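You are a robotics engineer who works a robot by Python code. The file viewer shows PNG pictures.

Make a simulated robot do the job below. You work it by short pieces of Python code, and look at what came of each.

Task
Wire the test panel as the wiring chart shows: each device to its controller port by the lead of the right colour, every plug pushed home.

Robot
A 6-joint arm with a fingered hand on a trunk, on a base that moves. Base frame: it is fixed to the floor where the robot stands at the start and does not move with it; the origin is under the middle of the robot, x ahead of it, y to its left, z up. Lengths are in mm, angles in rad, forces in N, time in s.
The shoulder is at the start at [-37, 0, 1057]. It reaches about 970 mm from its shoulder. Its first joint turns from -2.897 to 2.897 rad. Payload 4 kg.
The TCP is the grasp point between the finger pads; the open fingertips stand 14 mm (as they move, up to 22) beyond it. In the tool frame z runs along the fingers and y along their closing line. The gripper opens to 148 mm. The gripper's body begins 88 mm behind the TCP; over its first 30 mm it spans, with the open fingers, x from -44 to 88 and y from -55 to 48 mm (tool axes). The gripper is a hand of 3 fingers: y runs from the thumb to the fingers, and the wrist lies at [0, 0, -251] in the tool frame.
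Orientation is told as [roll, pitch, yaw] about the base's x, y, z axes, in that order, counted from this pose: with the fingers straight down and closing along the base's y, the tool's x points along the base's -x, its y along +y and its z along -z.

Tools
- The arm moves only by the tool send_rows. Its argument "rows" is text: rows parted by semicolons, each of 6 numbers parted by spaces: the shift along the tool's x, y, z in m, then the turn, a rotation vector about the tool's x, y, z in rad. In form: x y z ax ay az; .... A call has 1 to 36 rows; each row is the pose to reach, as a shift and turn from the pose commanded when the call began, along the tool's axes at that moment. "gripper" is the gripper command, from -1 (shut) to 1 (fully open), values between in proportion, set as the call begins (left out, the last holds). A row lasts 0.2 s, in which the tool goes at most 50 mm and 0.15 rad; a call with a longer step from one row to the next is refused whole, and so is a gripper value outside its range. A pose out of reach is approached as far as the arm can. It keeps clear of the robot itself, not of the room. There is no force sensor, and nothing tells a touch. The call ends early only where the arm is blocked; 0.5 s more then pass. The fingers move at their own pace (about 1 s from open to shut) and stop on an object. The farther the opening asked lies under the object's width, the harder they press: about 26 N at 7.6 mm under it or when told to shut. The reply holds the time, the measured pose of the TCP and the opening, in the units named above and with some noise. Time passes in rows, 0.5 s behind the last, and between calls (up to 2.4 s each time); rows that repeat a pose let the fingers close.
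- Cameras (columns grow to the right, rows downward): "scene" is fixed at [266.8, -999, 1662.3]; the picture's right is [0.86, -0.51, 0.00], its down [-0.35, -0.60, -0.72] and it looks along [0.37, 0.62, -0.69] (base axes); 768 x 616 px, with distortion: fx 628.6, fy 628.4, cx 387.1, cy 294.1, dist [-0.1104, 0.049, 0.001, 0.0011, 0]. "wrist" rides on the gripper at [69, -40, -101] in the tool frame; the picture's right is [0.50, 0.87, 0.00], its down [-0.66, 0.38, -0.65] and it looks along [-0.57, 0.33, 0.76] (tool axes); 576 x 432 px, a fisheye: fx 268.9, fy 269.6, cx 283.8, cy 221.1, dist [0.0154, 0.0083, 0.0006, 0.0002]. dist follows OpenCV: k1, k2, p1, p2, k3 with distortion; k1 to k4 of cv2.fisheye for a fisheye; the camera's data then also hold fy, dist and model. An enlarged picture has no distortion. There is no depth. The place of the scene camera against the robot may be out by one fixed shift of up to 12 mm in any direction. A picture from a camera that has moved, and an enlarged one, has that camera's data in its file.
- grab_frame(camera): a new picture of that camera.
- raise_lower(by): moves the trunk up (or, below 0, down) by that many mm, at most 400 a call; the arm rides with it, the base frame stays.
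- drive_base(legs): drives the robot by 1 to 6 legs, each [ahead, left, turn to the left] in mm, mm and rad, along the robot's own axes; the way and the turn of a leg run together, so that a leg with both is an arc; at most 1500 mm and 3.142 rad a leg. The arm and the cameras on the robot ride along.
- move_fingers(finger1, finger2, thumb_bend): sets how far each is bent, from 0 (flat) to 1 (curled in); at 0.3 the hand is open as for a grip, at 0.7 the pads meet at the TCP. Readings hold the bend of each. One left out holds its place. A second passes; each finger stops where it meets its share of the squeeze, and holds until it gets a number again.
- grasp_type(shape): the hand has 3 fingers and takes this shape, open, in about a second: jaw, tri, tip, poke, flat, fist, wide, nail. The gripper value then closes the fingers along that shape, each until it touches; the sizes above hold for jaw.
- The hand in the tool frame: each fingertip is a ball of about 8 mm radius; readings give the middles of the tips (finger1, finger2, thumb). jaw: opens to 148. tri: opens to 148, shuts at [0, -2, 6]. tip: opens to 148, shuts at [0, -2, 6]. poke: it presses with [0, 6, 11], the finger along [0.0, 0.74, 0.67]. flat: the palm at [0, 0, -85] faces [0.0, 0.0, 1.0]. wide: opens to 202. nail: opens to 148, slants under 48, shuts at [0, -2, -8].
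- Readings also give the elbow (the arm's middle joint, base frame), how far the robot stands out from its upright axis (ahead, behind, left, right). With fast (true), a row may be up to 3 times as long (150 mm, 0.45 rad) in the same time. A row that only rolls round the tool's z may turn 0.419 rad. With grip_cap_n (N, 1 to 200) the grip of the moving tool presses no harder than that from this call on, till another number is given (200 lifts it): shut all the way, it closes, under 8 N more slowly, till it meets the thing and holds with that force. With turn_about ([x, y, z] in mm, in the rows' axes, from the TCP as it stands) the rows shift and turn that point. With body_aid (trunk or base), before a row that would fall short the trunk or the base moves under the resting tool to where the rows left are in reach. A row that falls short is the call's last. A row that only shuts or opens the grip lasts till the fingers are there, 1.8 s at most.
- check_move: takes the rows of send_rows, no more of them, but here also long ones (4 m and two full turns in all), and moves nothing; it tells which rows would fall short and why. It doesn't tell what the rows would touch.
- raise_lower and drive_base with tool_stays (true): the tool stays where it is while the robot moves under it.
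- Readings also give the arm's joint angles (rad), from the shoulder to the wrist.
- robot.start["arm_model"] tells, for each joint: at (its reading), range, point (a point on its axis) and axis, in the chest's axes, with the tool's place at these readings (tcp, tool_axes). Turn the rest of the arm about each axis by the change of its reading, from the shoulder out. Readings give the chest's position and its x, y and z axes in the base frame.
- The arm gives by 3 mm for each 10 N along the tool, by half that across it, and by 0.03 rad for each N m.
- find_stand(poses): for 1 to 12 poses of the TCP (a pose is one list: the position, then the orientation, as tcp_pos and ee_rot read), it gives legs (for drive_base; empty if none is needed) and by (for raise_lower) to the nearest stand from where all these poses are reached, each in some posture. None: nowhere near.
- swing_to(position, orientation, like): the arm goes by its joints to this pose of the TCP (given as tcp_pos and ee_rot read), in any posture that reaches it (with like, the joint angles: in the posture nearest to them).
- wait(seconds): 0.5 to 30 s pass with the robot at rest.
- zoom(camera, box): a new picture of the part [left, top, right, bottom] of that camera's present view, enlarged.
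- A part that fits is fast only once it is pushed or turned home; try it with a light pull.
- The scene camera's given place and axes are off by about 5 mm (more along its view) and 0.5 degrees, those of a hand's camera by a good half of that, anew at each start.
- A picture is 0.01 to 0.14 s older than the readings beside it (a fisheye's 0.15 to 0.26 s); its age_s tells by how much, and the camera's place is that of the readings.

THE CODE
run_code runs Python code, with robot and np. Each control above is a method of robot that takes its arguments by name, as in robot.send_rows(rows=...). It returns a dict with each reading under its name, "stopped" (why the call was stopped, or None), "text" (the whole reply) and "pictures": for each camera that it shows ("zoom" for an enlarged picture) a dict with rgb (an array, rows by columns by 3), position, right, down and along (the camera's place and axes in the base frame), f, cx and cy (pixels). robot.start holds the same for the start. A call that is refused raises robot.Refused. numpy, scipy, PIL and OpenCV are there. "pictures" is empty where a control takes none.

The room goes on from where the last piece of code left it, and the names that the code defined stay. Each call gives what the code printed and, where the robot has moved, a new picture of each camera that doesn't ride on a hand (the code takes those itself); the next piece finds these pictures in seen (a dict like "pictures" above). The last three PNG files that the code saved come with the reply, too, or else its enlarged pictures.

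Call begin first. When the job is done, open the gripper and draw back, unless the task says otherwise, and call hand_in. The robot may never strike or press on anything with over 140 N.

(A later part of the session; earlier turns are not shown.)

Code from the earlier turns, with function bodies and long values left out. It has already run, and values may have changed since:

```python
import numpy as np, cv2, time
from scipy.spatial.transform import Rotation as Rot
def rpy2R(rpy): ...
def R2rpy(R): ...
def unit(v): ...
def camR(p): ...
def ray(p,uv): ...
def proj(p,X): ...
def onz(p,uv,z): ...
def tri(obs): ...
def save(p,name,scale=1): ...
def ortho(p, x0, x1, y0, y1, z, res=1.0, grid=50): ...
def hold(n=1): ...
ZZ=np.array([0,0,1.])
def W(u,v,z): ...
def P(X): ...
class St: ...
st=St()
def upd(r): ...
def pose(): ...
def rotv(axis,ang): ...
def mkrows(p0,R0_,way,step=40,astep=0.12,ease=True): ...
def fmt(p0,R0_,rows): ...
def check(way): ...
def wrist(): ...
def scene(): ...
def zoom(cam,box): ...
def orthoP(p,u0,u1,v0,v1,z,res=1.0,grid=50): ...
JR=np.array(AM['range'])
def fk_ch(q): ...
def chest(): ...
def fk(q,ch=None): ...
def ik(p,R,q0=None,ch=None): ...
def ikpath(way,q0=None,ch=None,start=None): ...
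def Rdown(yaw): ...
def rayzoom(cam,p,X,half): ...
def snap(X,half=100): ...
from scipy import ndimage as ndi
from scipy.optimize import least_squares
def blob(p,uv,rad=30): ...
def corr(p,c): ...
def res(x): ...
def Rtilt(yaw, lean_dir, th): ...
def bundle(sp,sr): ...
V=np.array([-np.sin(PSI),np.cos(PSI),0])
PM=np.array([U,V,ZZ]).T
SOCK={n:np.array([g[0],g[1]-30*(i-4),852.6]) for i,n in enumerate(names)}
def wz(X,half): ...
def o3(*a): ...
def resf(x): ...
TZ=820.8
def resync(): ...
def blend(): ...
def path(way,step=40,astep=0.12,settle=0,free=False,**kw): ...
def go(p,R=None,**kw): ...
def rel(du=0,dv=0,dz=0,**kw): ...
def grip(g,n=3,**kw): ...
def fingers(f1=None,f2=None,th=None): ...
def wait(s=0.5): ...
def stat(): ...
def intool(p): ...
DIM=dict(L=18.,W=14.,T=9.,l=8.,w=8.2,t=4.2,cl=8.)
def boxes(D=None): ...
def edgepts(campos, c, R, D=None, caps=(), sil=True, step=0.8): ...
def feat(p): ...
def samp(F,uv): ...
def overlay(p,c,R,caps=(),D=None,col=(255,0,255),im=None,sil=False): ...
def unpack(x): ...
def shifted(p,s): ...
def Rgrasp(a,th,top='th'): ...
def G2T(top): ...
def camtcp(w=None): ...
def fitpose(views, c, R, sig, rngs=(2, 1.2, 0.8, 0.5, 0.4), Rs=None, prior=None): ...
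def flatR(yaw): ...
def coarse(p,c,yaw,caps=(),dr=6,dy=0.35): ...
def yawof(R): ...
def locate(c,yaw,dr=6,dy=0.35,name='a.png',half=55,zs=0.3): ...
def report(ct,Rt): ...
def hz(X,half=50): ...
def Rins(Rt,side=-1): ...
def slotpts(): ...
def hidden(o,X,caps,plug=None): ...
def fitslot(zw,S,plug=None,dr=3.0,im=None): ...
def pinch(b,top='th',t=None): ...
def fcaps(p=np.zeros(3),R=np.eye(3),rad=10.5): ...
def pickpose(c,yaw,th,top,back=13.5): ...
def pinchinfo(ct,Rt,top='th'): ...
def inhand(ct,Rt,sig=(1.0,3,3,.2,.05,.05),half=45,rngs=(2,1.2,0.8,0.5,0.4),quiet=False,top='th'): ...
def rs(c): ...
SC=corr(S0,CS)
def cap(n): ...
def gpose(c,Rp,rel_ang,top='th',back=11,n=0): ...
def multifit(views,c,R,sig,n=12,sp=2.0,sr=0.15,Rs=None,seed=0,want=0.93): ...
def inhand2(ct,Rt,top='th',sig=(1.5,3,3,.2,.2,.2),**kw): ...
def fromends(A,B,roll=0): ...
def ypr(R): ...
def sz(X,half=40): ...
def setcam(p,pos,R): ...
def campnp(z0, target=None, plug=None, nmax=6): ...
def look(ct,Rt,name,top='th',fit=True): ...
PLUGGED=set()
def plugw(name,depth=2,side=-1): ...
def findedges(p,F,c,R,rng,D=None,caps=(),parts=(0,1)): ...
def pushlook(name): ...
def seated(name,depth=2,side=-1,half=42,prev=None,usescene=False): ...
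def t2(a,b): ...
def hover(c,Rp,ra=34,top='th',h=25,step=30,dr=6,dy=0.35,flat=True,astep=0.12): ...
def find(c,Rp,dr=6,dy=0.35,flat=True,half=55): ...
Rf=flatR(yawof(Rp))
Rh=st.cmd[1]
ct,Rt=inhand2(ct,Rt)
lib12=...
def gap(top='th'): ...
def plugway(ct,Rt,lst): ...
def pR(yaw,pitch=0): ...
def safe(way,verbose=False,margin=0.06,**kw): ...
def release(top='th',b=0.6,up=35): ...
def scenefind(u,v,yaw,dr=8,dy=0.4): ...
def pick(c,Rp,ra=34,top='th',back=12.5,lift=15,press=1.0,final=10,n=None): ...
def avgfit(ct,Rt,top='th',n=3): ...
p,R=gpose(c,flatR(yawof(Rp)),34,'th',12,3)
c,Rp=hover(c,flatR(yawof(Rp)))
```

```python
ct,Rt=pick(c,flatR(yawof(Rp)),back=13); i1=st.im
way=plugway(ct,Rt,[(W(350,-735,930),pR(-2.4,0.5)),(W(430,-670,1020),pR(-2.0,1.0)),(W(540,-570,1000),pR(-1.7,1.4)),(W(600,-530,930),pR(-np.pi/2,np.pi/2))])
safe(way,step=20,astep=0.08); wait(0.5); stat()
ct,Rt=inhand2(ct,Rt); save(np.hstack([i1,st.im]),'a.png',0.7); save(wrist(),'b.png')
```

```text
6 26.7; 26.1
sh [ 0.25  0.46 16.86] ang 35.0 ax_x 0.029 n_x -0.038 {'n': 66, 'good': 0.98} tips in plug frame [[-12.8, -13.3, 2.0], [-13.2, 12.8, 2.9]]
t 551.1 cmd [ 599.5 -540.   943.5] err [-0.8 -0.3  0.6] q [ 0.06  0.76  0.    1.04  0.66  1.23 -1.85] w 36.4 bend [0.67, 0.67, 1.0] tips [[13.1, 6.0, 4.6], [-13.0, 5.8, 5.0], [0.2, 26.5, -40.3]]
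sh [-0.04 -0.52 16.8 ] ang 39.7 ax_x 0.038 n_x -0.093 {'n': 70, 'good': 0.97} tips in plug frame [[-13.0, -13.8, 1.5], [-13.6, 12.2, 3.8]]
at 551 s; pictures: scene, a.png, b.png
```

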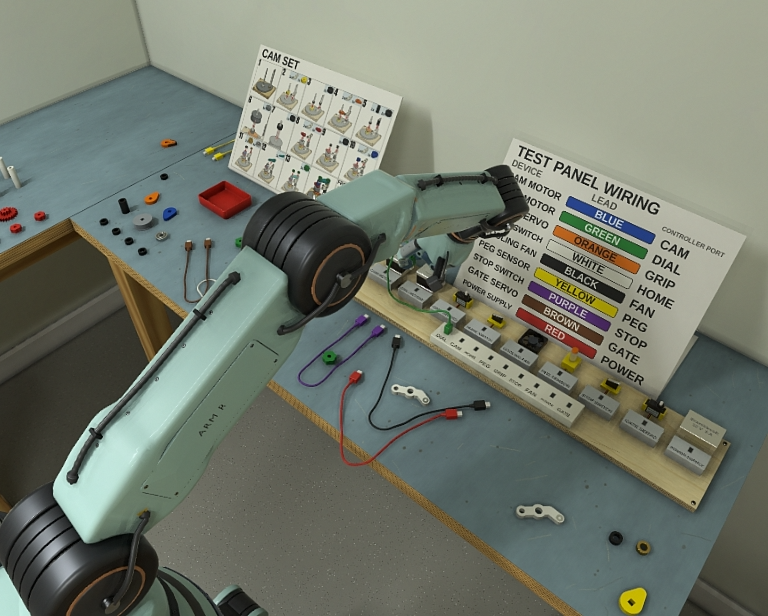

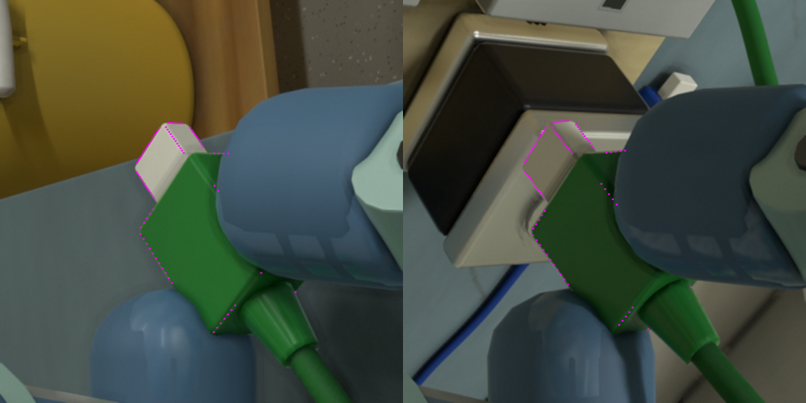

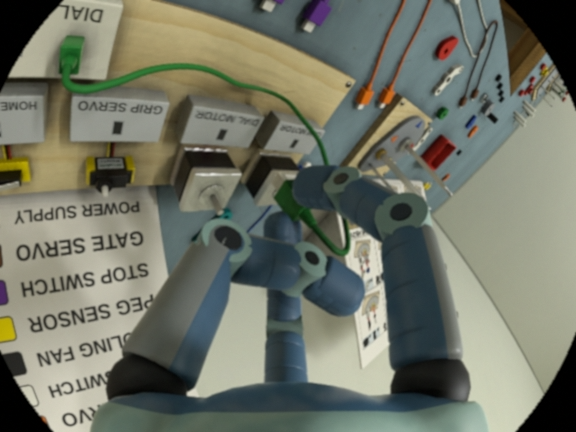

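```python
lib13=r'''
def align(ct,Rt,name,top='th',side=-1,aim=(0,0)):
    S=W(*SOCK[name]); ims=[]
    for h in (25,7):
        Ri=Rins(Rt,side); tip=ct+8*Rt[:,0]
        safe([(S+ZZ*h-Ri@tip,Ri)],step=12,astep=0.06,free=(h>10)); wait(0.5)
        if h>10: ct,Rt=inhand2(ct,Rt,top,sig=(1,2,2,.15,.1,.1))
        ct,Rt=avgfit(ct,Rt,top)
    ct,Rt=look(ct,Rt,name,top)
    # trim orientation about the tongue's end
    dR=Rins(Rt,side)@st.Rm.T; tip=ct+8*Rt[:,0]; p0,R0_=st.cmd; R1=dR@R0_
    go(p0+R0_@tip-R1@tip+W(aim[0]-st.d[0],aim[1]-st.d[1],3-st.d[2]),R1); wait(0.5); ct,Rt=look(ct,Rt,name,top)
    for i in range(3):
        rel(aim[0]-st.d[0],aim[1]-st.d[1],1.0-st.d[2]); wait(0.5); ct,Rt=look(ct,Rt,name,top)
        if np.abs(st.d[:2]-aim).max()<0.25: break
    ims.append(st.im)
    rel((aim[0]-st.d[0])*0.7,(aim[1]-st.d[1])*0.7,-0.6-st.d[2]); wait(0.5); look(ct,Rt,name,top,fit=False); ims.append(st.im)
    rel(0,0,-1.0); wait(0.5); look(ct,Rt,name,top,fit=False); ims.append(st.im)
    uv=proj(st.zt,ct+6*Rt[:,0]).astype(int); x0=int(np.clip(uv[0]-130,0,316)); y0=int(np.clip(uv[1]-130,0,316))
    save(np.hstack([i[y0:y0+260,x0:x0+260] for i in ims]),'a.png',1.6)
    return ct,Rt
'''
open('lib13.py','w').write(lib13); exec(lib13)
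t0=time.time(); ct,Rt=align(ct,Rt,'dDIAL'); print(time.time()-t0); stat()
```

```text
sh [ 0.6  -0.5  16.03] ang 37.5 ax_x 0.009 n_x -0.02 {'n': 72, 'good': 0.97} tips in plug frame [[-12.9, -12.6, 1.6], [-12.7, 13.5, 2.0]]
avgfit [ 0.65 -0.48 15.97] sd [0.07 0.02 0.12] {'n': 72, 'good': 0.94} tips in plug frame [[-12.9, -12.5, 1.7], [-12.6, 13.6, 1.8]]
avgfit [ 0.36 -0.1  16.36] sd [0.06 0.02 0.1 ] {'n': 68, 'good': 0.99} tips in plug frame [[-12.6, -13.3, 1.9], [-13.0, 12.8, 2.8]]
tip [-1.71  1.13  7.73] cmd [0.08 0.51 6.86] diff [-1.79  0.62  0.86] lean [-0.028 -0.009] tw 0.034 tipT [ 0.6  -5.04 22.73] 0.99 {'n': 2, 'rms': 0.0, 'd': [-0.8, 0.4, 0.3], 'tgt': True}
tip [0.19 0.07 3.75] cmd [ 1.79 -0.49  2.12] diff [-1.6   0.56  1.63] lean [-0.004  0.03 ] tw 0.0 tipT [ 0.61 -4.95 22.82] 0.84 {'n': 2, 'rms': 0.0, 'd': [0.8, 0.5, 0.9], 'tgt': True}
tip [ 0.27 -0.78  0.54] cmd [ 1.71 -1.3  -0.84] diff [-1.45  0.52  1.38] lean [-0.004 -0.007] tw -0.0 tipT [ 0.48 -5.66 22.53] 0.97 {'n': 2, 'rms': 0.01, 'd': [-0.5, 0.0, 1.2], 'tgt': True}
tip [ 0.02 -0.95  0.57] cmd [ 1.63 -1.4  -0.36] diff [-1.61  0.46  0.94] lean [ 0.003 -0.047] tw -0.001 tipT [ 0.26 -6.34 21.99] 1.0 {'n': 1, 'rms': 0.0, 'd': [0.2, -0.2, 0.2], 'tgt': False}
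tip [-0.16 -0.13  1.49] cmd [ 1.44 -0.5   0.31] diff [-1.61  0.37  1.18] lean [ 0.001 -0.09 ] tw -0.0 tipT [ 0.42 -6.23 21.76] 0.84 {'n': 2, 'rms': 0.01, 'd': [-1.0, -0.2, 0.9], 'tgt': True}
tip [0.57 0.38 0.28] cmd [ 1.56 -0.41 -1.78] diff [-0.99  0.79  2.06] lean [ 0.001 -0.088] tw -0.001 tipT [ 0.42 -6.23 21.76] 0.97 {'n': 2, 'rms': 0.0, 'd': [-0.1, 0.3, -0.9], 'tgt': True}
tip [ 0.29 -0.28 -0.39] cmd [ 1.56 -0.41 -2.78] diff [-1.27  0.13  2.39] lean [ 0.001 -0.09 ] tw -0.002 tipT [ 0.42 -6.23 21.76] 0.74 {'n': 2, 'rms': 0.01, 'd': [-0.2, -0.3, 0.6], 'tgt': True}
68.43144249916077
t 560.7 cmd [ 621.2 -536.5  870.8] err [ 0.4 -0.7  0.6] q [ 0.07  0.93  0.    0.93  0.74  1.21 -1.92] w 36.6 bend [0.67, 0.67, 1.0] tips [[13.2, 6.4, 4.7], [-13.0, 5.8, 5.0], [0.2, 26.5, -40.3]]
at 561 s; pictures: scene, a.png
```

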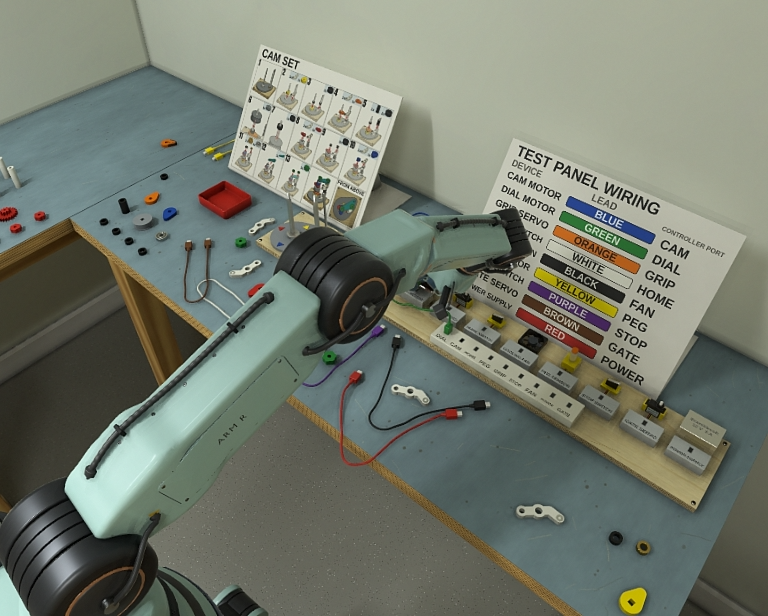

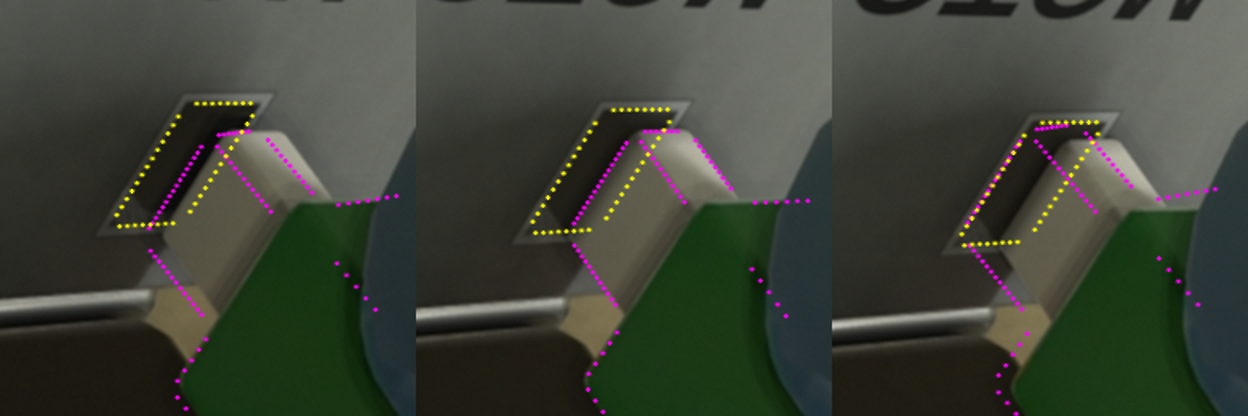

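```python
def touchfix(ct,Rt,name,top='th'):
    S=W(*SOCK[name]); c2,R2=inhand2(ct,Rt,top,sig=(1.5,2,2,.15,.1,.1))
    pos,Rc=campnp(st.zw,name,(c2,R2)); z=setcam(st.zw,pos,Rc); p,R=camtcp(z); Rw=R@R2
    tipw=p+R@(c2+8*R2[:,0]); low=abs(Rw[2,1])*3.6+abs(Rw[2,2])*1.8
    d=unit(tipw-pos); k=(S[2]+low-tipw[2])/d[2]
    print('tip',P(tipw-S).round(2),'along ray',round(k,2),'if touching',P(tipw+k*d-S).round(2),'lean',(PM.T@Rw)[:2,0].round(3),st.pnp); st.k=k; st.dt=P(tipw+k*d-S)
    return c2,R2
c2,R2=touchfix(ct,Rt,'dDIAL'); i1=st.im
rel(0,0,5,step=5); wait(0.5); ct,Rt=inhand2(c2,R2); ct,Rt=avgfit(ct,Rt); ct,Rt=look(ct,Rt,'dDIAL')
save(np.hstack([i1,st.im]),'a.png'); save(wrist(),'b.png',1.3)
```

```text
sh [ 0.67  0.37 15.45] ang 35.0 ax_x 0.028 n_x -0.058 {'n': 68, 'good': 0.96} tips in plug frame [[-11.9, -12.9, 0.5], [-12.0, 13.2, 2.3]]
tip [-0.15  1.48  0.65] along ray 1.06 if touching [0.4  2.23 0.13] lean [0.007 0.058] {'n': 2, 'rms': 0.01, 'd': [-0.2, -0.3, 0.6], 'tgt': True}
sh [ 1.46 -0.92 14.62] ang 41.5 ax_x 0.093 n_x -0.147 {'n': 71, 'good': 0.89} tips in plug frame [[-11.1, -12.8, -0.8], [-12.9, 13.0, 3.3]]
avgfit [ 1.53 -0.94 14.52] sd [0.04 0.02 0.09] {'n': 70, 'good': 0.9} tips in plug frame [[-11.0, -12.8, -0.8], [-12.9, 13.0, 3.3]]
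tip [-1.72 -0.97  4.03] cmd [-0.33 -1.09  3.1 ] diff [-1.39  0.12  0.93] lean [-0.064 -0.055] tw 0.107 tipT [ 2.24 -6.25 20.56] 0.86 {'n': 2, 'rms': 0.01, 'd': [-0.7, -0.5, 0.6], 'tgt': True}
at 562 s; pictures: scene, a.png, b.png
```

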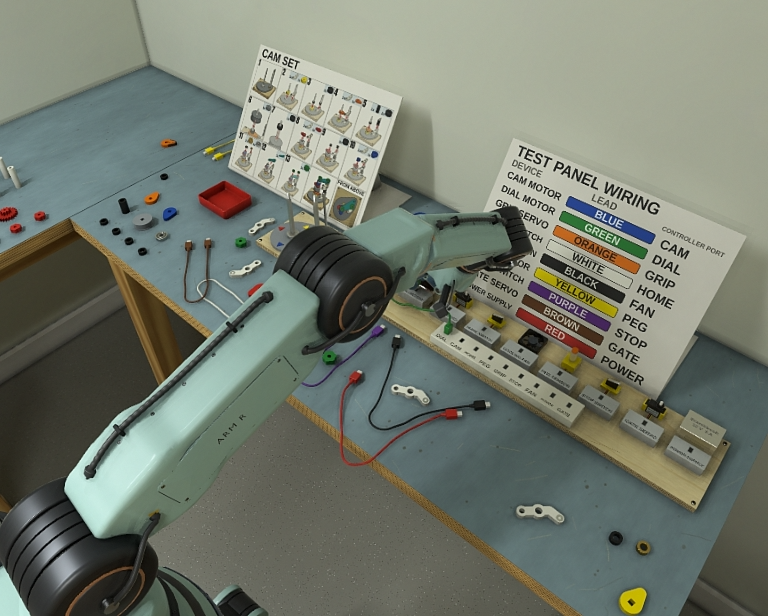

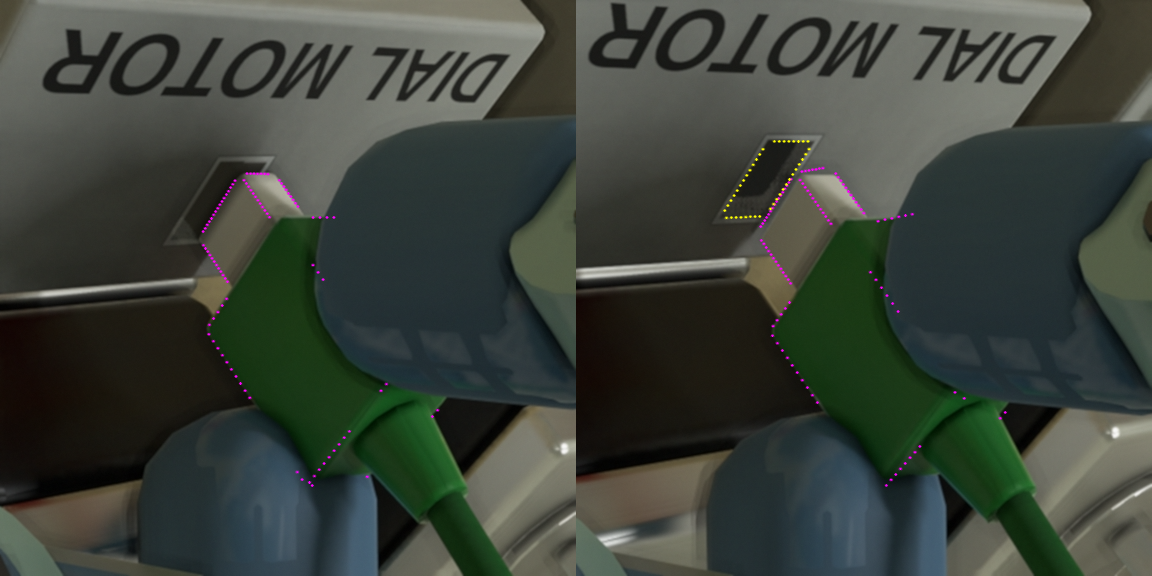

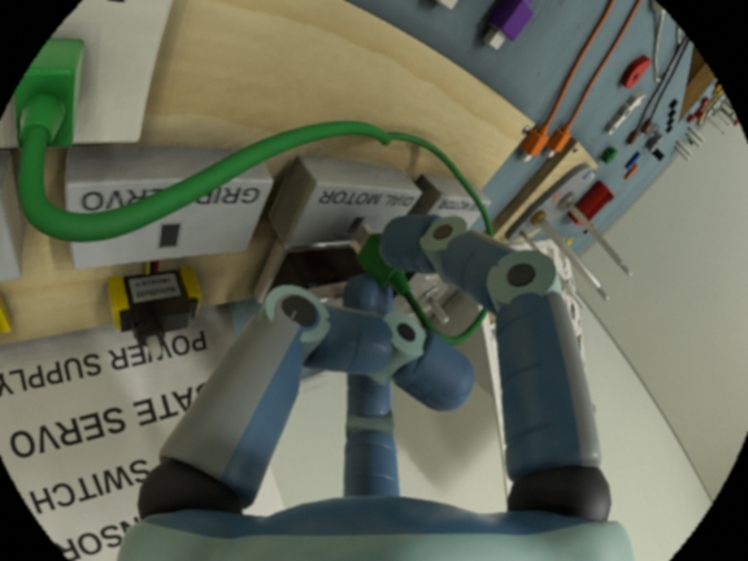

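```python
lib14=r'''
CONE=dict(r0=3.15,r1=2.15,l=7.9)
def edgepts(campos,c,R,D=None,caps=(),sil=True,step=0.6):
    o=R.T@(np.asarray(campos)-c); out=[]; B=boxes(D); D=D or DIM
    for bi,(lo,hi,rr) in enumerate(B):
        for ax in range(3):
            j,k=[(1,2),(0,2),(0,1)][ax]
            for sj in (0,1):
                for sk in (0,1):
                    pj=(lo,hi)[sj][j]; pk=(lo,hi)[sk][k]
                    vj=(o[j]-pj)*(2*sj-1)>0; vk=(o[k]-pk)*(2*sk-1)>0
                    if not(vj or vk): continue
                    if vj and vk and sil: continue
                    if bi==1 and ax!=0 and sj==0: continue
                    ts=np.arange(lo[ax]+1.0,hi[ax]-0.7,step if bi==0 else step*0.8)
                    X=np.zeros((len(ts),3)); X[:,ax]=ts; X[:,j]=pj-rr*(2*sj-1); X[:,k]=pk-rr*(2*sk-1)
                    d=np.zeros(3); d[ax]=1
                    if vj and vk: nn=np.zeros(3); nn[j]=(2*sj-1)*.707; nn[k]=(2*sk-1)*.707
                    else:
                        nn=unit(np.cross(d,X.mean(0)-o))
                        if nn[j]*(2*sj-1)+nn[k]*(2*sk-1)<0: nn=-nn
                    X=X+rr*nn
                    for x in X: out.append((x,d,nn,bi))
    A=np.array([-D['L'],0,0]); v=unit(o-A+[4,0,0]); ph=np.arctan2(v[2],v[1]); sl=(CONE['r0']-CONE['r1'])/CONE['l']
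    q=sl*v[0]/max(1e-6,np.hypot(v[1],v[2]))
    if abs(q)<0.9:
        for s in (-1,1):
            an=ph+s*np.arccos(q); rd=np.array([0,np.cos(an),np.sin(an)]); d=unit(np.array([-1.,0,0])-sl*rd); nn=unit(rd-[sl,0,0])
            for t in np.arange(0.8,CONE['l']-0.5,step*0.7): out.append((A+[-t,0,0]+rd*(CONE['r0']-sl*t),d,nn,2))
    X=np.array([a[0] for a in out]); Dd=np.array([a[1] for a in out]); N=np.array([a[2] for a in out]); I=np.array([a[3] for a in out])
    keep=np.ones(len(X),bool); dirs=o-X; dirs/=np.linalg.norm(dirs,axis=1)[:,None]
    for bi,(lo,hi,rr) in enumerate(B):
        t1=(lo-0.2-X)/dirs; t2=(hi+0.2-X)/dirs; tn=np.minimum(t1,t2).max(1); tf=np.maximum(t1,t2).min(1)
        if bi==0: keep&=~((tn<tf)&(I!=0)&((tf>0)|(I==2)))
        else: keep&=~((tn<tf)&(I==0)&(tn>0))
    for s in np.linspace(0,1,9):
        qq=A+[-8*s,0,0]-X; t=(qq*dirs).sum(1); dd=np.linalg.norm(qq-t[:,None]*dirs,axis=1); keep&=~((dd<3.5-s)&(I==0))
    for a,b,r in caps:
        a=R.T@(a-c); b=R.T@(b-c)
        for s in np.linspace(0,1,9):
            qq=a+(b-a)*s-X; t=np.maximum(0,(qq*dirs).sum(1)); dd=np.linalg.norm(qq-t[:,None]*dirs,axis=1)
            keep&=~(dd<r-(t<=0)*1.0)
    return X[keep],Dd[keep],N[keep],I[keep]
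def dbg(p,c,R,caps,rng=1.0):
    X,uv,n,wg,sc,I=findedges(p,feat(p),c,R,rng,caps=caps); im=cv2.resize((np.clip(p['rgb']/170.,0,1)**0.7*255).astype(np.uint8),None,fx=1.6,fy=1.6,interpolation=cv2.INTER_CUBIC)
    for (u,v),w in zip(uv,wg): cv2.circle(im,(int((u+.5)*1.6*8-4),int((v+.5)*1.6*8-4)),12,(255,255,0) if w>0.5 else (0,0,255),-1,cv2.LINE_AA,3)
    for u,v in proj(p,c+X@R.T): cv2.circle(im,(int((u+.5)*1.6*8-4),int((v+.5)*1.6*8-4)),7,(255,0,255),-1,cv2.LINE_AA,3)
    return im
'''
open('lib14.py','w').write(lib14); exec(lib14)
_fe=findedges
def findedges(p,F,c,R,rng,D=None,caps=(),parts=(0,1,2)): return _fe(p,F,c,R,rng,D,caps,parts)
zt,zw=hz(c2-6*R2[:,0],42); caps=fcaps(rad=9.7)
for c0,R0_ in [(c2,R2),(ct,Rt)]:
    c3,R3,info=fitpose([(zt,caps)],c0,R0_,(3,3,3,.15,.15,.15),rngs=(2,1.5,1.2,0.8,0.5,0.4,0.4)); print(c3.round(2),(c3+8*R3[:,0]).round(2),np.degrees(np.arctan2(-R3[1,0],R3[2,0])).round(1),R3[0,0].round(3),R3[0,2].round(3),info)
save(dbg(zt,c3,R3,caps),'a.png')
```

```text
[ 1.36 -0.83 14.91] [ 1.96 -6.11 20.9 ] 41.4 0.075 -0.122 {'n': 124, 'good': 0.79}
[ 1.33 -0.82 14.95] [ 1.95 -6.1  20.93] 41.5 0.077 -0.127 {'n': 125, 'good': 0.78}
at 562 s; pictures: a.png
```

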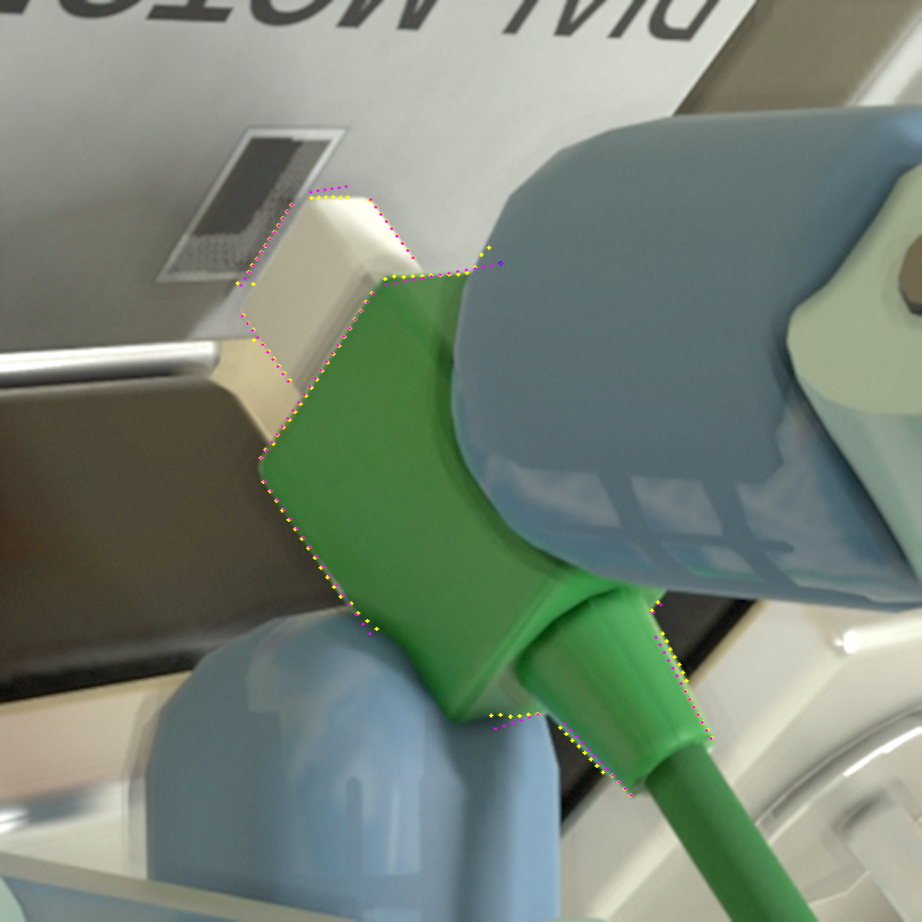

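```python
lib15=r'''
CONE.update(r0=3.4,r1=2.25)
def fcaps(p=np.zeros(3),R=np.eye(3),rad=10.5):
    out=[]
    for i,(t,b) in enumerate(zip(st.r['fingertips'],st.r['bend'])):
        t=np.array(t,float); rd=[np.array([.866,.5,0]),np.array([-.866,.5,0]),np.array([0,-1.,0])][i]
        if b>0.85: h3=t+rd*17+[0,0,4]; h2=h3+rd*31+[0,0,-3]
        else: h3=t+rd*11.5+[0,0,-13]; h2=h3+rd*18+[0,0,-26]
        r=rad+0.8 if i!=1 else rad-0.7
        t=t+unit(h3-t)*(1.0 if i!=1 else 2.0)
        out+=[(p+R@t,p+R@h3,r),(p+R@h3,p+R@h2,r)]
    return out
def fitpose(views,c,R,sig,rngs=(2,1.2,0.8,0.5,0.4),Rs=None,prior=None):
    Rs=np.eye(3) if Rs is None else Rs; c0,R0_=prior or (c,R); sig=np.array(sig,float)
    Fs=[p['F'] if 'F' in p else p.setdefault('F',feat(p)) for p,_ in views]
    x=np.r_[Rs.T@(c-c0),Rs.T@Rot.from_matrix(R@R0_.T).as_rotvec()]
    def un(x): return c0+Rs@x[:3],Rot.from_rotvec(Rs@x[3:]).as_matrix()@R0_
    for rng in rngs:
        c,R=un(x); E=[findedges(p,F,c,R,max(rng,0.6),caps=cp) for (p,cp),F in zip(views,Fs)]
        bw=[]
        for (X,uv,n,wg,sc,I) in E:
            an=np.arctan2(n[:,1],n[:,0]); same=(np.cos(2*(an[:,None]-an[None]))>0.9).sum(1); bw.append(np.clip(np.sqrt(30/same),0.7,1.6)*np.where(I==2,0.7,1))
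        bw=np.concatenate(bw)
        def ef(y):
            c2,R2=un(y); return np.concatenate([wg*((proj(p,c2+X@R2.T)-uv)*n).sum(1)/sc for (p,_),(X,uv,n,wg,sc,I) in zip(views,E)])
        k=max(0.12,rng/4)
        def rf(y):
            e=ef(y)/k; return np.r_[bw*np.sign(e)*np.sqrt(np.log1p(e*e))*0.8,y/sig]
        x=least_squares(rf,x,x_scale=[1,1,1,.05,.05,.05]).x
    e=ef(x); wg=np.concatenate([a[3] for a in E]); c,R=un(x)
    return c,R,dict(n=len(e),good=round(float(np.mean((np.abs(e)<0.2)&(wg>0.3))),2))
'''
open('lib15.py','w').write(lib15); exec(lib15)
caps=fcaps(rad=10)
for c0,R0_ in [(c2,R2),(ct,Rt),(c3,R3)]:
    c4,R4,info=fitpose([(zt,caps)],c0,R0_,(3,3,3,.15,.15,.15),rngs=(2,1.5,1.2,0.8,0.5,0.4,0.4)); print(c4.round(2),(c4+8*R4[:,0]).round(2),np.degrees(np.arctan2(-R4[1,0],R4[2,0])).round(1),R4[0,0].round(3),R4[0,2].round(3),info)
save(dbg(zt,c4,R4,caps),'a.png')
```

```text
[ 0.13  0.04 16.81] [ 0.44 -4.89 23.11] 38.1 0.039 -0.061 {'n': 111, 'good': 0.89}
[ 0.21 -0.01 16.66] [ 0.52 -4.93 22.96] 38.0 0.039 -0.062 {'n': 111, 'good': 0.89}
[ 0.15  0.03 16.78] [ 0.46 -4.9  23.07] 38.1 0.039 -0.063 {'n': 111, 'good': 0.9}
at 562 s; pictures: a.png
```

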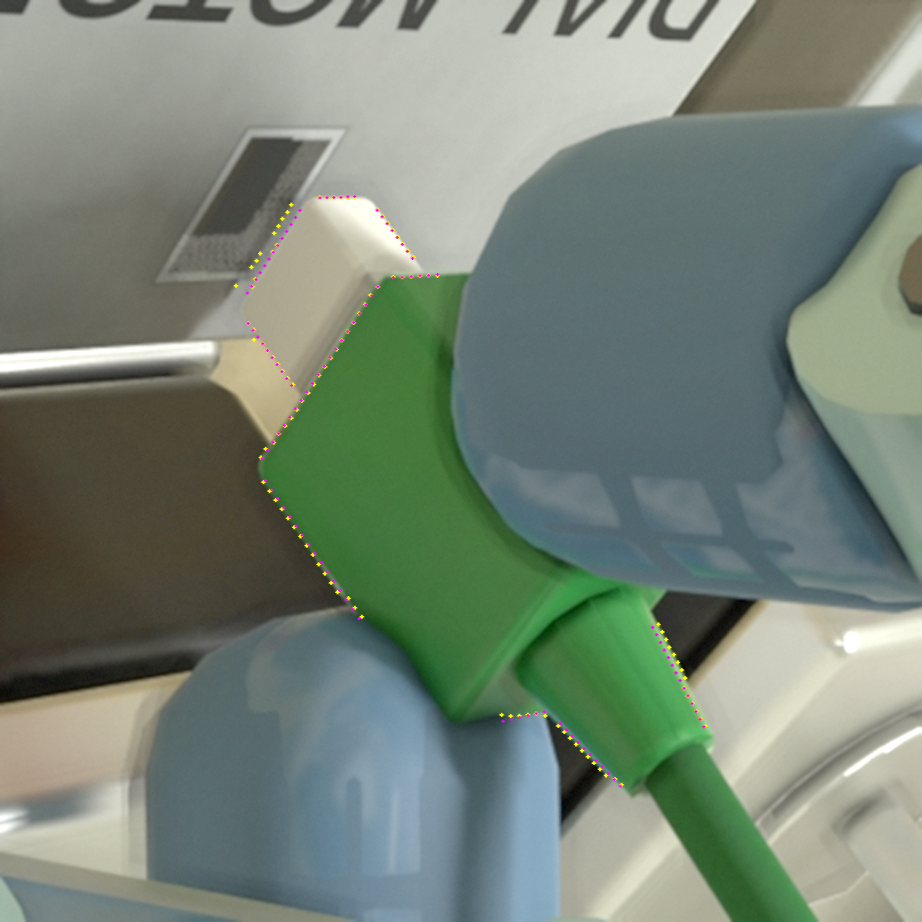

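```python
lib16=r'''
CONE.update(r0=3.5,r1=2.35)
st.parts=(0,1,2); st.zmin=None
def findedges(p,F,c,R,rng,D=None,caps=()):
    X,Dd,N,I=edgepts(p['position'],c,R,D,caps); k=np.isin(I,st.parts)
    if st.zmin is not None: k&=(c+X@R.T)[:,2]>st.zmin
    X,Dd,N,I=X[k],Dd[k],N[k],I[k]
    uv=proj(p,c+X@R.T); t=proj(p,c+(X+Dd)@R.T)-uv; t/=np.linalg.norm(t,axis=1)[:,None]; n=np.c_[t[:,1],-t[:,0]]
    sc=p['f']/np.linalg.norm(c-p['position'])
    n*=np.sign(((proj(p,c+(X+N)@R.T)-uv)*n).sum(1))[:,None]
    ss=np.arange(-rng*sc,rng*sc+.01,0.5)
    pr=sum(samp(F,uv[:,None]+ss[None,:,None]*n[:,None]+o*t[:,None]) for o in(-2,0,2))/3
    g=np.linalg.norm(ndi.gaussian_filter1d(pr,2.5,axis=1,order=1,mode='nearest'),axis=2)
    gw=g*np.exp(-0.5*(ss/(rng*sc*0.9))**2); j=gw.argmax(1)
    ok=(j>0)&(j<len(ss)-1)&(uv.min(1)>3)&(uv[:,0]<F.shape[1]-3)&(uv[:,1]<F.shape[0]-3)
    wgt=np.clip(g[np.arange(len(j)),j]/0.02,0,1)*ok
    return X,uv+ss[j][:,None]*n,n,wgt,sc,I
def track(ct,Rt,top='th',sig=(0.25,1.5,1.5,.05,.008,.015)):
    # follow the body only, turning about the pinch
    zt,zw=hz(ct-5*Rt[:,0],45); caps=fcaps(rad=10); st.parts=(0,2)
    try: c2,R2,info=fitpose([(zt,caps)],ct,Rt,sig,rngs=(1.8,1.2,0.8,0.5),Rs=G2T(top))
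    finally: st.parts=(0,1,2)
    st.zt=zt; st.zw=zw; st.info=info
    X=np.array([[8,0,0],[0,0,0],[-20,0,0]]); st.mv=(proj(zt,c2+X@R2.T)-proj(zt,ct+X@Rt.T))/(zt['f']/140)
    return c2,R2
def look(ct,Rt,name,top='th',fit=True):
    S=W(*SOCK[name]); c2,R2=track(ct,Rt,top); mv=np.linalg.norm(st.mv,axis=1)
    if fit and mv.max()>0.3: ct,Rt=c2,R2
    st.im=overlay(st.zt,ct,Rt,fcaps(rad=10))
    pos,Rc=campnp(st.zw,name,(ct,Rt)); z=setcam(st.zw,pos,Rc); p,R=camtcp(z)
    X,N=slotpts()
    for u,v in proj(z,S+X): cv2.circle(st.im,(int(round(u*8)),int(round(v*8))),6,(255,255,0),-1,cv2.LINE_AA,3)
    tip=ct+8*Rt[:,0]; Rw=PM.T@R@Rt; st.d=P(p+R@tip-S); st.dc=P(st.cmd[0]+st.cmd[1]@tip-S); st.Rm=R; st.Rw=Rw; st.ray=P(unit(p+R@tip-pos))
    print('tip',st.d.round(2),'diff',(st.d-st.dc).round(2),'lean',Rw[:2,0].round(3),'tw',Rw[0,2].round(3),'moved',mv.round(2),st.info['good'],'pnp',st.pnp['n'],st.pnp['rms'],st.pnp['tgt'])
    return ct,Rt
def crop(ims,ct,Rt,name='a.png',sc=1.6):
    uv=proj(st.zt,ct+6*Rt[:,0]).astype(int); x0=int(np.clip(uv[0]-130,0,316)); y0=int(np.clip(uv[1]-130,0,316))
    save(np.hstack([i[y0:y0+260,x0:x0+260] for i in ims]),name,sc)
def align(ct,Rt,name,top='th',side=-1,aim=(0,0),hs=(25,9)):
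    S=W(*SOCK[name]); ims=[]
    for h in hs:
        Ri=Rins(Rt,side); tip=ct+8*Rt[:,0]
        safe([(S+ZZ*h-Ri@tip,Ri)],step=12,astep=0.06,free=(h>10)); wait(0.5)
        if h>10: ct,Rt=inhand2(ct,Rt,top,sig=(1,2,2,.15,.1,.1))
        ct,Rt=avgfit(ct,Rt,top)
    ct,Rt=look(ct,Rt,name,top,fit=False)
    dR=Rins(Rt,side)@st.Rm.T; tip=ct+8*Rt[:,0]; p0,R0_=st.cmd; R1=dR@R0_
    go(p0+R0_@tip-R1@tip+W(aim[0]-st.d[0],aim[1]-st.d[1],4-st.d[2]),R1); wait(0.5); ct,Rt=look(ct,Rt,name,top)
    for h in (2.3,1.3):
        rel((aim[0]-st.d[0])*0.8,(aim[1]-st.d[1])*0.8,h-st.d[2]); wait(0.5); ct,Rt=look(ct,Rt,name,top)
    ims.append(st.im)
    rel((aim[0]-st.d[0])*0.7,(aim[1]-st.d[1])*0.7,-0.2-st.d[2]); wait(0.5); look(ct,Rt,name,top,fit=False); ims.append(st.im)
    rel(0,0,-1.2); wait(0.5); look(ct,Rt,name,top,fit=False); ims.append(st.im)
    crop(ims,ct,Rt)
    return ct,Rt
'''
open('lib16.py','w').write(lib16); exec(lib16)
ct,Rt=align(c4,R4,'dDIAL',hs=(10,)); stat()
```

```text
avgfit [-0.04  0.11 17.1 ] sd [0.07 0.02 0.13] {'n': 111, 'good': 0.97} tips in plug frame [[-13.1, -13.9, 2.0], [-13.5, 12.3, 3.7]]
tip [-1.33  0.3  11.  ] diff [-1.56  0.08  1.19] lean [ 0.002 -0.007] tw -0.007 moved [0.11 0.05 0.07] 0.91 pnp 2 0.0 True
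tip [-0.28  0.85  3.79] diff [-1.84  0.93  0.98] lean [0.002 0.005] tw -0.006 moved [0.07 0.07 0.09] 0.9 pnp 2 0.0 True
tip [0.43 0.15 2.86] diff [-1.35  0.91  1.54] lean [0.001 0.006] tw -0.006 moved [0.06 0.07 0.09] 0.88 pnp 2 0.0 True
tip [ 0.48 -0.01  0.72] diff [-0.96  0.87  0.95] lean [0.001 0.005] tw -0.007 moved [0.1  0.07 0.08] 0.97 pnp 2 0.01 True
tip [-0.79 -0.34 -0.06] diff [-1.89  0.53  1.09] lean [0.001 0.005] tw -0.007 moved [0.25 0.24 0.28] 0.97 pnp 0 None False
tip [-0.08 -0.56 -0.97] diff [-1.18  0.32  1.38] lean [0.002 0.006] tw -0.006 moved [0.46 0.45 0.46] 0.99 pnp 1 0.0 True
t 567.9 cmd [ 620.2 -539.1  871.5] err [ 0.1 -1.5  0.6] q [ 0.07  0.92  0.    0.96  0.75  1.18 -1.93] w 36.8 bend [0.67, 0.67, 1.0] tips [[13.2, 6.4, 4.7], [-13.0, 5.8, 5.0], [0.2, 26.5, -40.3]]
at 568 s; pictures: scene, a.png
```

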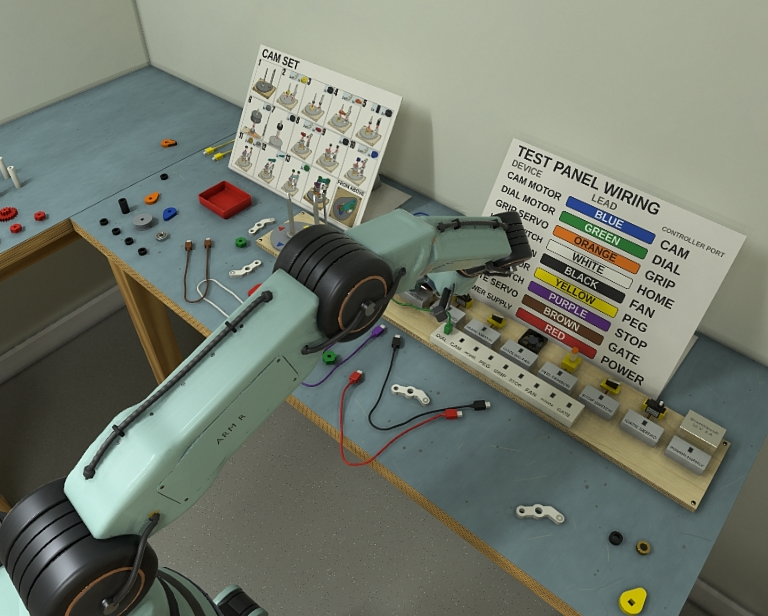

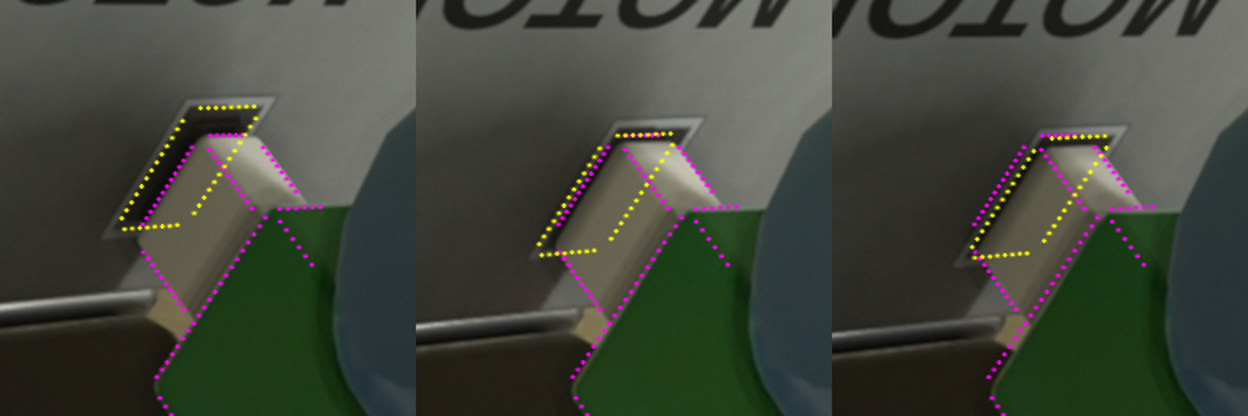

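```python
lib17=r'''
def plugw(name,depth=2,side=-1):
    n=side*V; a=-ZZ; return W(*SOCK[name])+ZZ*(8-depth), np.array([a,np.cross(n,a),n]).T
def seated(name,depth=2,side=-1,half=42,prev=None,usescene=False,top='th'):
    c,Rp=prev or plugw(name,depth,side); Sx=W(*SOCK[name]); z=wz(Sx+ZZ*12,half); PLUGGED.add(name); pos,Rc=campnp(z,nmax=4); z=setcam(z,pos,Rc); p,R=camtcp(z); caps=fcaps(p,R,10)
    vs=[(z,caps)]
    if usescene: zs=sz(Sx+ZZ*12,16); vs.append((zs,caps))
    st.zmin=SOCK[name][2]+1.5
    # the tongue is in the slot: pull the guess onto it
    k=(c[2]-Sx[2])/max(0.5,-Rp[2,0]); off=c+k*Rp[:,0]-Sx; c=c-off
    try: c2,R2,info=multifit(vs,c,Rp,(0.5,0.5,3,.12,.12,.06),n=8,sp=1.0,sr=0.06,Rs=PM,want=0.85)
    finally: st.zmin=None
    st.im=overlay(z,c2,R2,caps); Rw=PM.T@R2
    if usescene: st.im=np.vstack([st.im,cv2.resize(overlay(zs,c2,R2,caps),(576,460))])
    T=np.array(st.r['fingertips']); idx={'th':[0,1],'f1':[1,2],'f2':[2,0]}[top]; Tp=(np.array([p+R@t for t in T[idx]])-c2)@R2
    st.lean=Rw[:2,0]; st.h=(c2-Sx)[2]; st.give=P(p-st.cmd[0]); st.pin=Tp.mean(0); st.info=info
    print(name,'sh',P(c2-Sx).round(1),'lean',Rw[:2,0].round(3),'tw',Rw[0,2].round(2),info['good'],'give',st.give.round(1),'pinch',st.pin.round(1),'gap',round(gap(top),1),'pnp',st.pnp['n']); st.seat=(c2,R2); st.ptool=(p,R)
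    return c2,R2
def drive(name,pr,top='th',n=6,dz=1.8,hstop=2.5,gain=14,usescene=False):
    ims=[]
    for i in range(n):
        l=st.lean; rel(np.clip(l[0]*gain,-1.5,1.5),np.clip(l[1]*gain,-1.5,1.5),-dz if np.abs(l).max()<0.1 else 0,step=3); wait(0.5)
        pr=seated(name,prev=pr,top=top,usescene=usescene); ims.append(st.im)
        if st.h<hstop or st.pin[0]>-7.5 or st.h-st.pin[0]<10.5: break
    save(np.hstack(ims[-4:]),'a.png',0.55); return pr
'''
open('lib17.py','w').write(lib17); exec(lib17)
name='dDIAL'
rel(0,0,-0.8); pr=seated(name,1.2)
cap(16); pinch(0.76); wait(0.5); pr=seated(name,prev=pr)
rel(st.lean[0]*18,st.lean[1]*18,0); cap(22); pinch(0.76); wait(0.5); pr=seated(name,prev=pr)
pr=drive(name,pr,n=4)
```

```text
dDIAL sh [ 0.6 -0.9  6.3] lean [0.022 0.044] tw -0.02 0.83 give [-0.9 -0.6  1.1] pinch [-13.1  -0.9   2.9] gap 26.2 pnp 0
dDIAL sh [-0.3 -0.6  5.2] lean [0.052 0.137] tw -0.02 0.93 give [-2.5 -0.1  0.5] pinch [-13.1  -0.7   3. ] gap 24.4 pnp 0
dDIAL sh [ 0.8 -1.2  6.7] lean [0.074 0.167] tw -0.06 0.61 give [-0.5 -0.6  1.8] pinch [-12.3   1.5   1.6] gap 25.3 pnp 0
dDIAL sh [-0.3 -0.7  6.6] lean [-0.023 -0.027] tw -0.02 0.79 give [-2.7 -0.2  2.3] pinch [-12.4   0.2   2.6] gap 25.3 pnp 1
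dDIAL sh [ 0.7 -0.1  6. ] lean [0.003 0.006] tw -0.0 0.8 give [-1.7 -0.2  3.4] pinch [-12.2  -0.2   3.1] gap 24.5 pnp 1
dDIAL sh [ 1.  -0.7  5.8] lean [0.03  0.025] tw -0.03 0.82 give [-1.9 -1.5  4.8] pinch [-12.1  -0.2   3.4] gap 24.5 pnp 0
dDIAL sh [ 0.9 -0.5  5.9] lean [0.067 0.063] tw -0.07 0.66 give [-1.9 -1.9  6.2] pinch [-10.9   0.2   3.3] gap 25.8 pnp 0
at 577 s; pictures: scene, a.png
```

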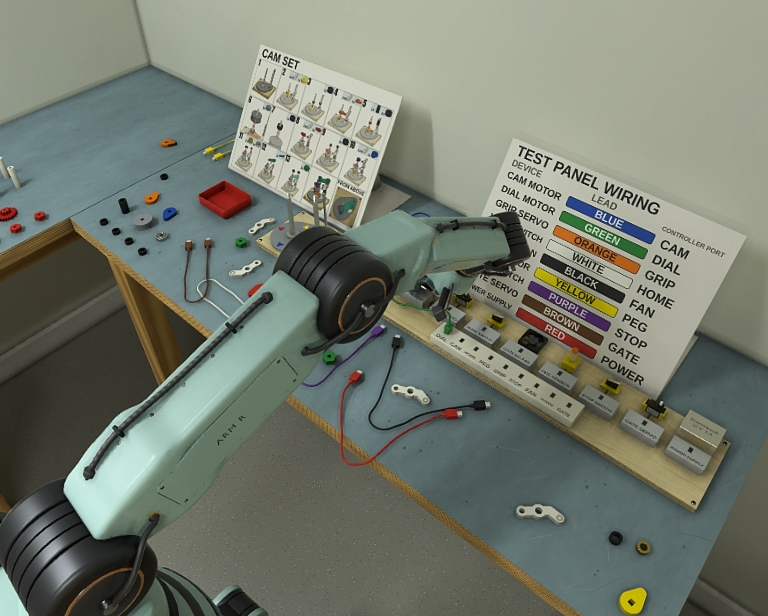

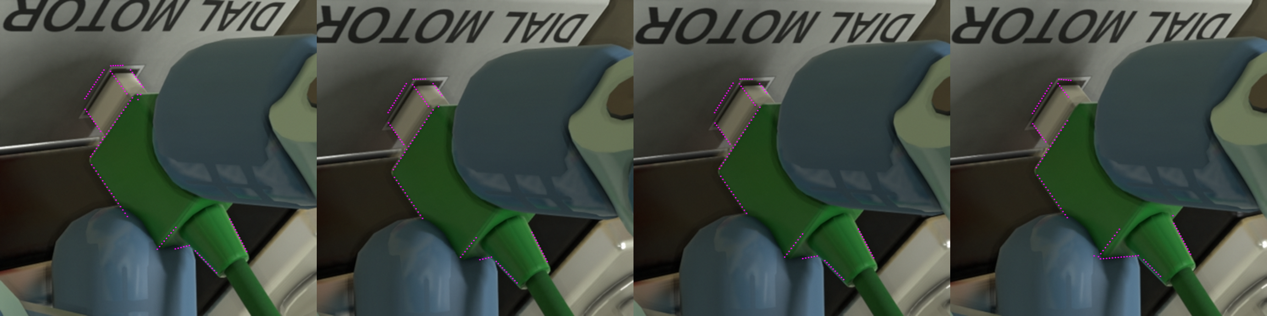

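```python
rel(0,0,4.5,step=3); wait(0.5); cap(10); pinch(0.655); wait(0.5); pr=seated(name,2); i1=st.im
cap(20); rel(0,0,3); pinch(0.64); rel(0,-6,8,step=4); pinch(0.61); wait(0.5); pr=seated(name,prev=pr)
save(np.hstack([i1,st.im]),'a.png',0.9)
```

```text
dDIAL sh [ 0.6 -0.5  7.3] lean [ 0.05  -0.014] tw -0.05 0.85 give [-1.6  0.5  2.3] pinch [-12.8   0.4   0.7] gap 30.7 pnp 0
dDIAL sh [ 0.7 -0.3  5.6] lean [ 0.027 -0.017] tw -0.05 0.93 give [-0.3  0.8 -0.1] pinch [-25.1   2.6  -0.5] gap 41.5 pnp 1
at 585 s; pictures: scene, a.png
```

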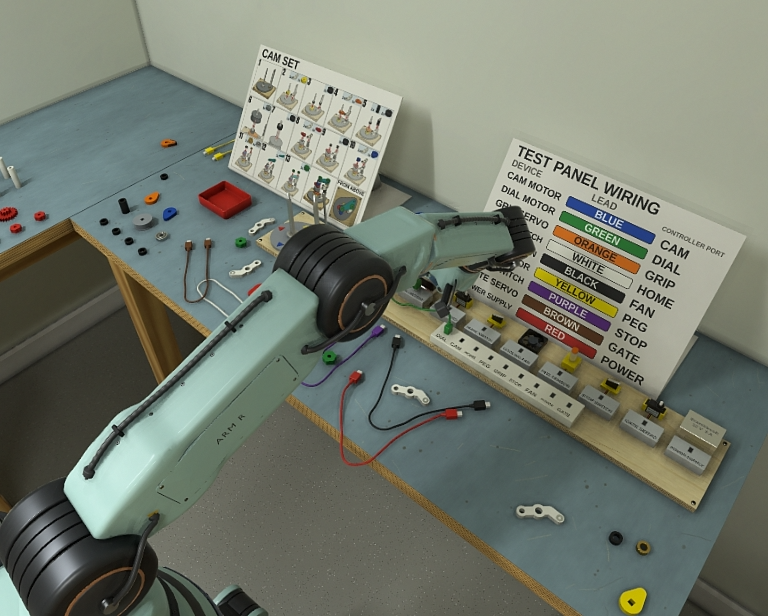

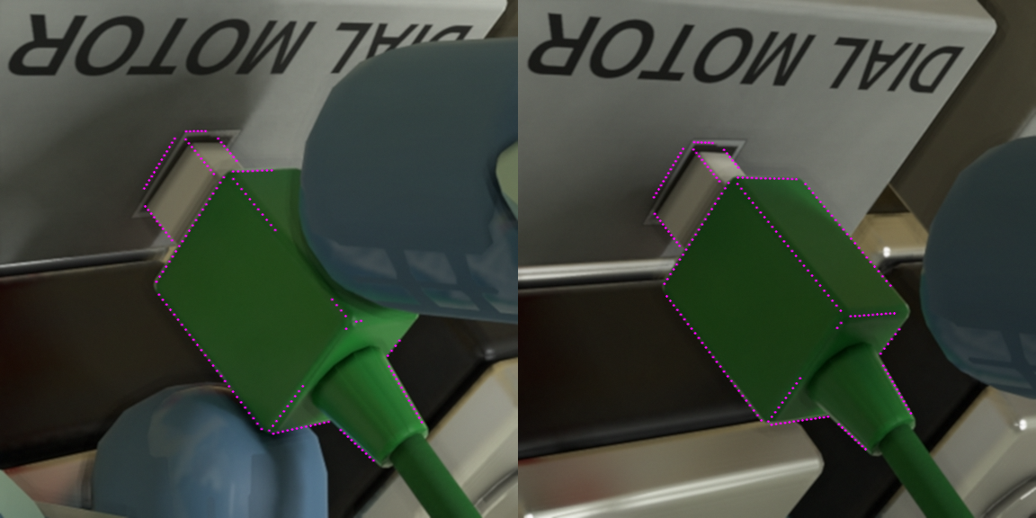

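```python
lib18=r'''
def toupright(name,pr,Rv=None,side=-1,top='th'):
    S=W(*SOCK[name]); Rv=Rdown(0) if Rv is None else Rv
    rel(0,side*26,12,step=10); cap(20); pinch(0.61,top,t=0.6); wait(0.5)
    h=(pr[0]-S)[2]+18+11+5.5
    safe([(S+ZZ*(h+3)+W(0,side*28,0),Rv)],step=15,astep=0.1)
    go(S+ZZ*h+W(0,side*3,0),Rv,step=8); wait(0.5)
    return seated(name,prev=pr,usescene=st.usescene)
def pushlook(name,scene=True):
    S=W(*SOCK[name]); z=wz(S+ZZ*10,34); pos,Rc=campnp(z,nmax=3); p,R=camtcp(setcam(z,pos,Rc)); T=np.array([P(p+R@t-S) for t in np.array(st.r['fingertips'])])
    st.give=P(p-st.cmd[0]); st.T=T
    print('give',st.give.round(1),'tips',T.round(1).tolist(),st.pnp['n'])
    if not scene: return z['rgb']
    return np.vstack([z['rgb'],cv2.resize(sz(S+ZZ*14,18)['rgb'],(576,460))])
def cageon(name,pr):
    S=W(*SOCK[name]); e=st.ptool[0]-st.cmd[0]; st.e=e; rear=pr[0]-18*pr[1][:,0]; cone=pr[0]-23*pr[1][:,0]
    go(np.r_[cone[:2],rear[2]+9+5.5]-e,step=5); cap(26); fingers(0.665,0.665,0.665); fingers(0.715,0.715,0.703); wait(0.5)
    go(np.r_[S[:2],rear[2]+8.5+5.5]-e,step=2); wait(0.5)
def cagepush(name,steps,scene=True):
    ims=[]
    for dz in steps:
        rel(0,0,-dz,step=2); wait(0.5); ims.append(pushlook(name,scene))
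        if st.give[2]-P(st.e)[2]>9: break
    return ims
'''
open('lib18.py','w').write(lib18); exec(lib18)
src=open('lib5.py').read().replace(">6: print('pose error'",">13: print('pose error'"); open('lib5.py','w').write(src); exec(src[src.index('def path'):src.index('def go')])
st.usescene=True
pr=toupright(name,pr); ims=[st.im]
cageon(name,pr); ims.append(pushlook(name))
ims+=cagepush(name,[3,2.5])
save(np.hstack(ims),'a.png',0.6)
```

```text
dDIAL sh [-0.5 -0.7  7.2] lean [ 0.019 -0.013] tw -0.05 0.79 give [-1.3 -1.   0. ] pinch [-26.8  -0.5  -8.5] gap 41.5 pnp 1
give [-1.7 -0.8  0.2] tips [[-7.9, 3.4, 34.5], [6.4, 4.0, 33.8], [-0.7, -8.2, 33.9]] 1
give [-1.8 -1.2  3. ] tips [[-6.8, 1.8, 33.3], [6.7, 2.5, 32.8], [-0.1, -10.0, 32.2]] 1
give [-1.8 -1.1  4.5] tips [[-6.8, 1.9, 32.3], [6.7, 2.6, 31.8], [-0.2, -9.9, 31.2]] 1
at 599 s; pictures: scene, a.png
```

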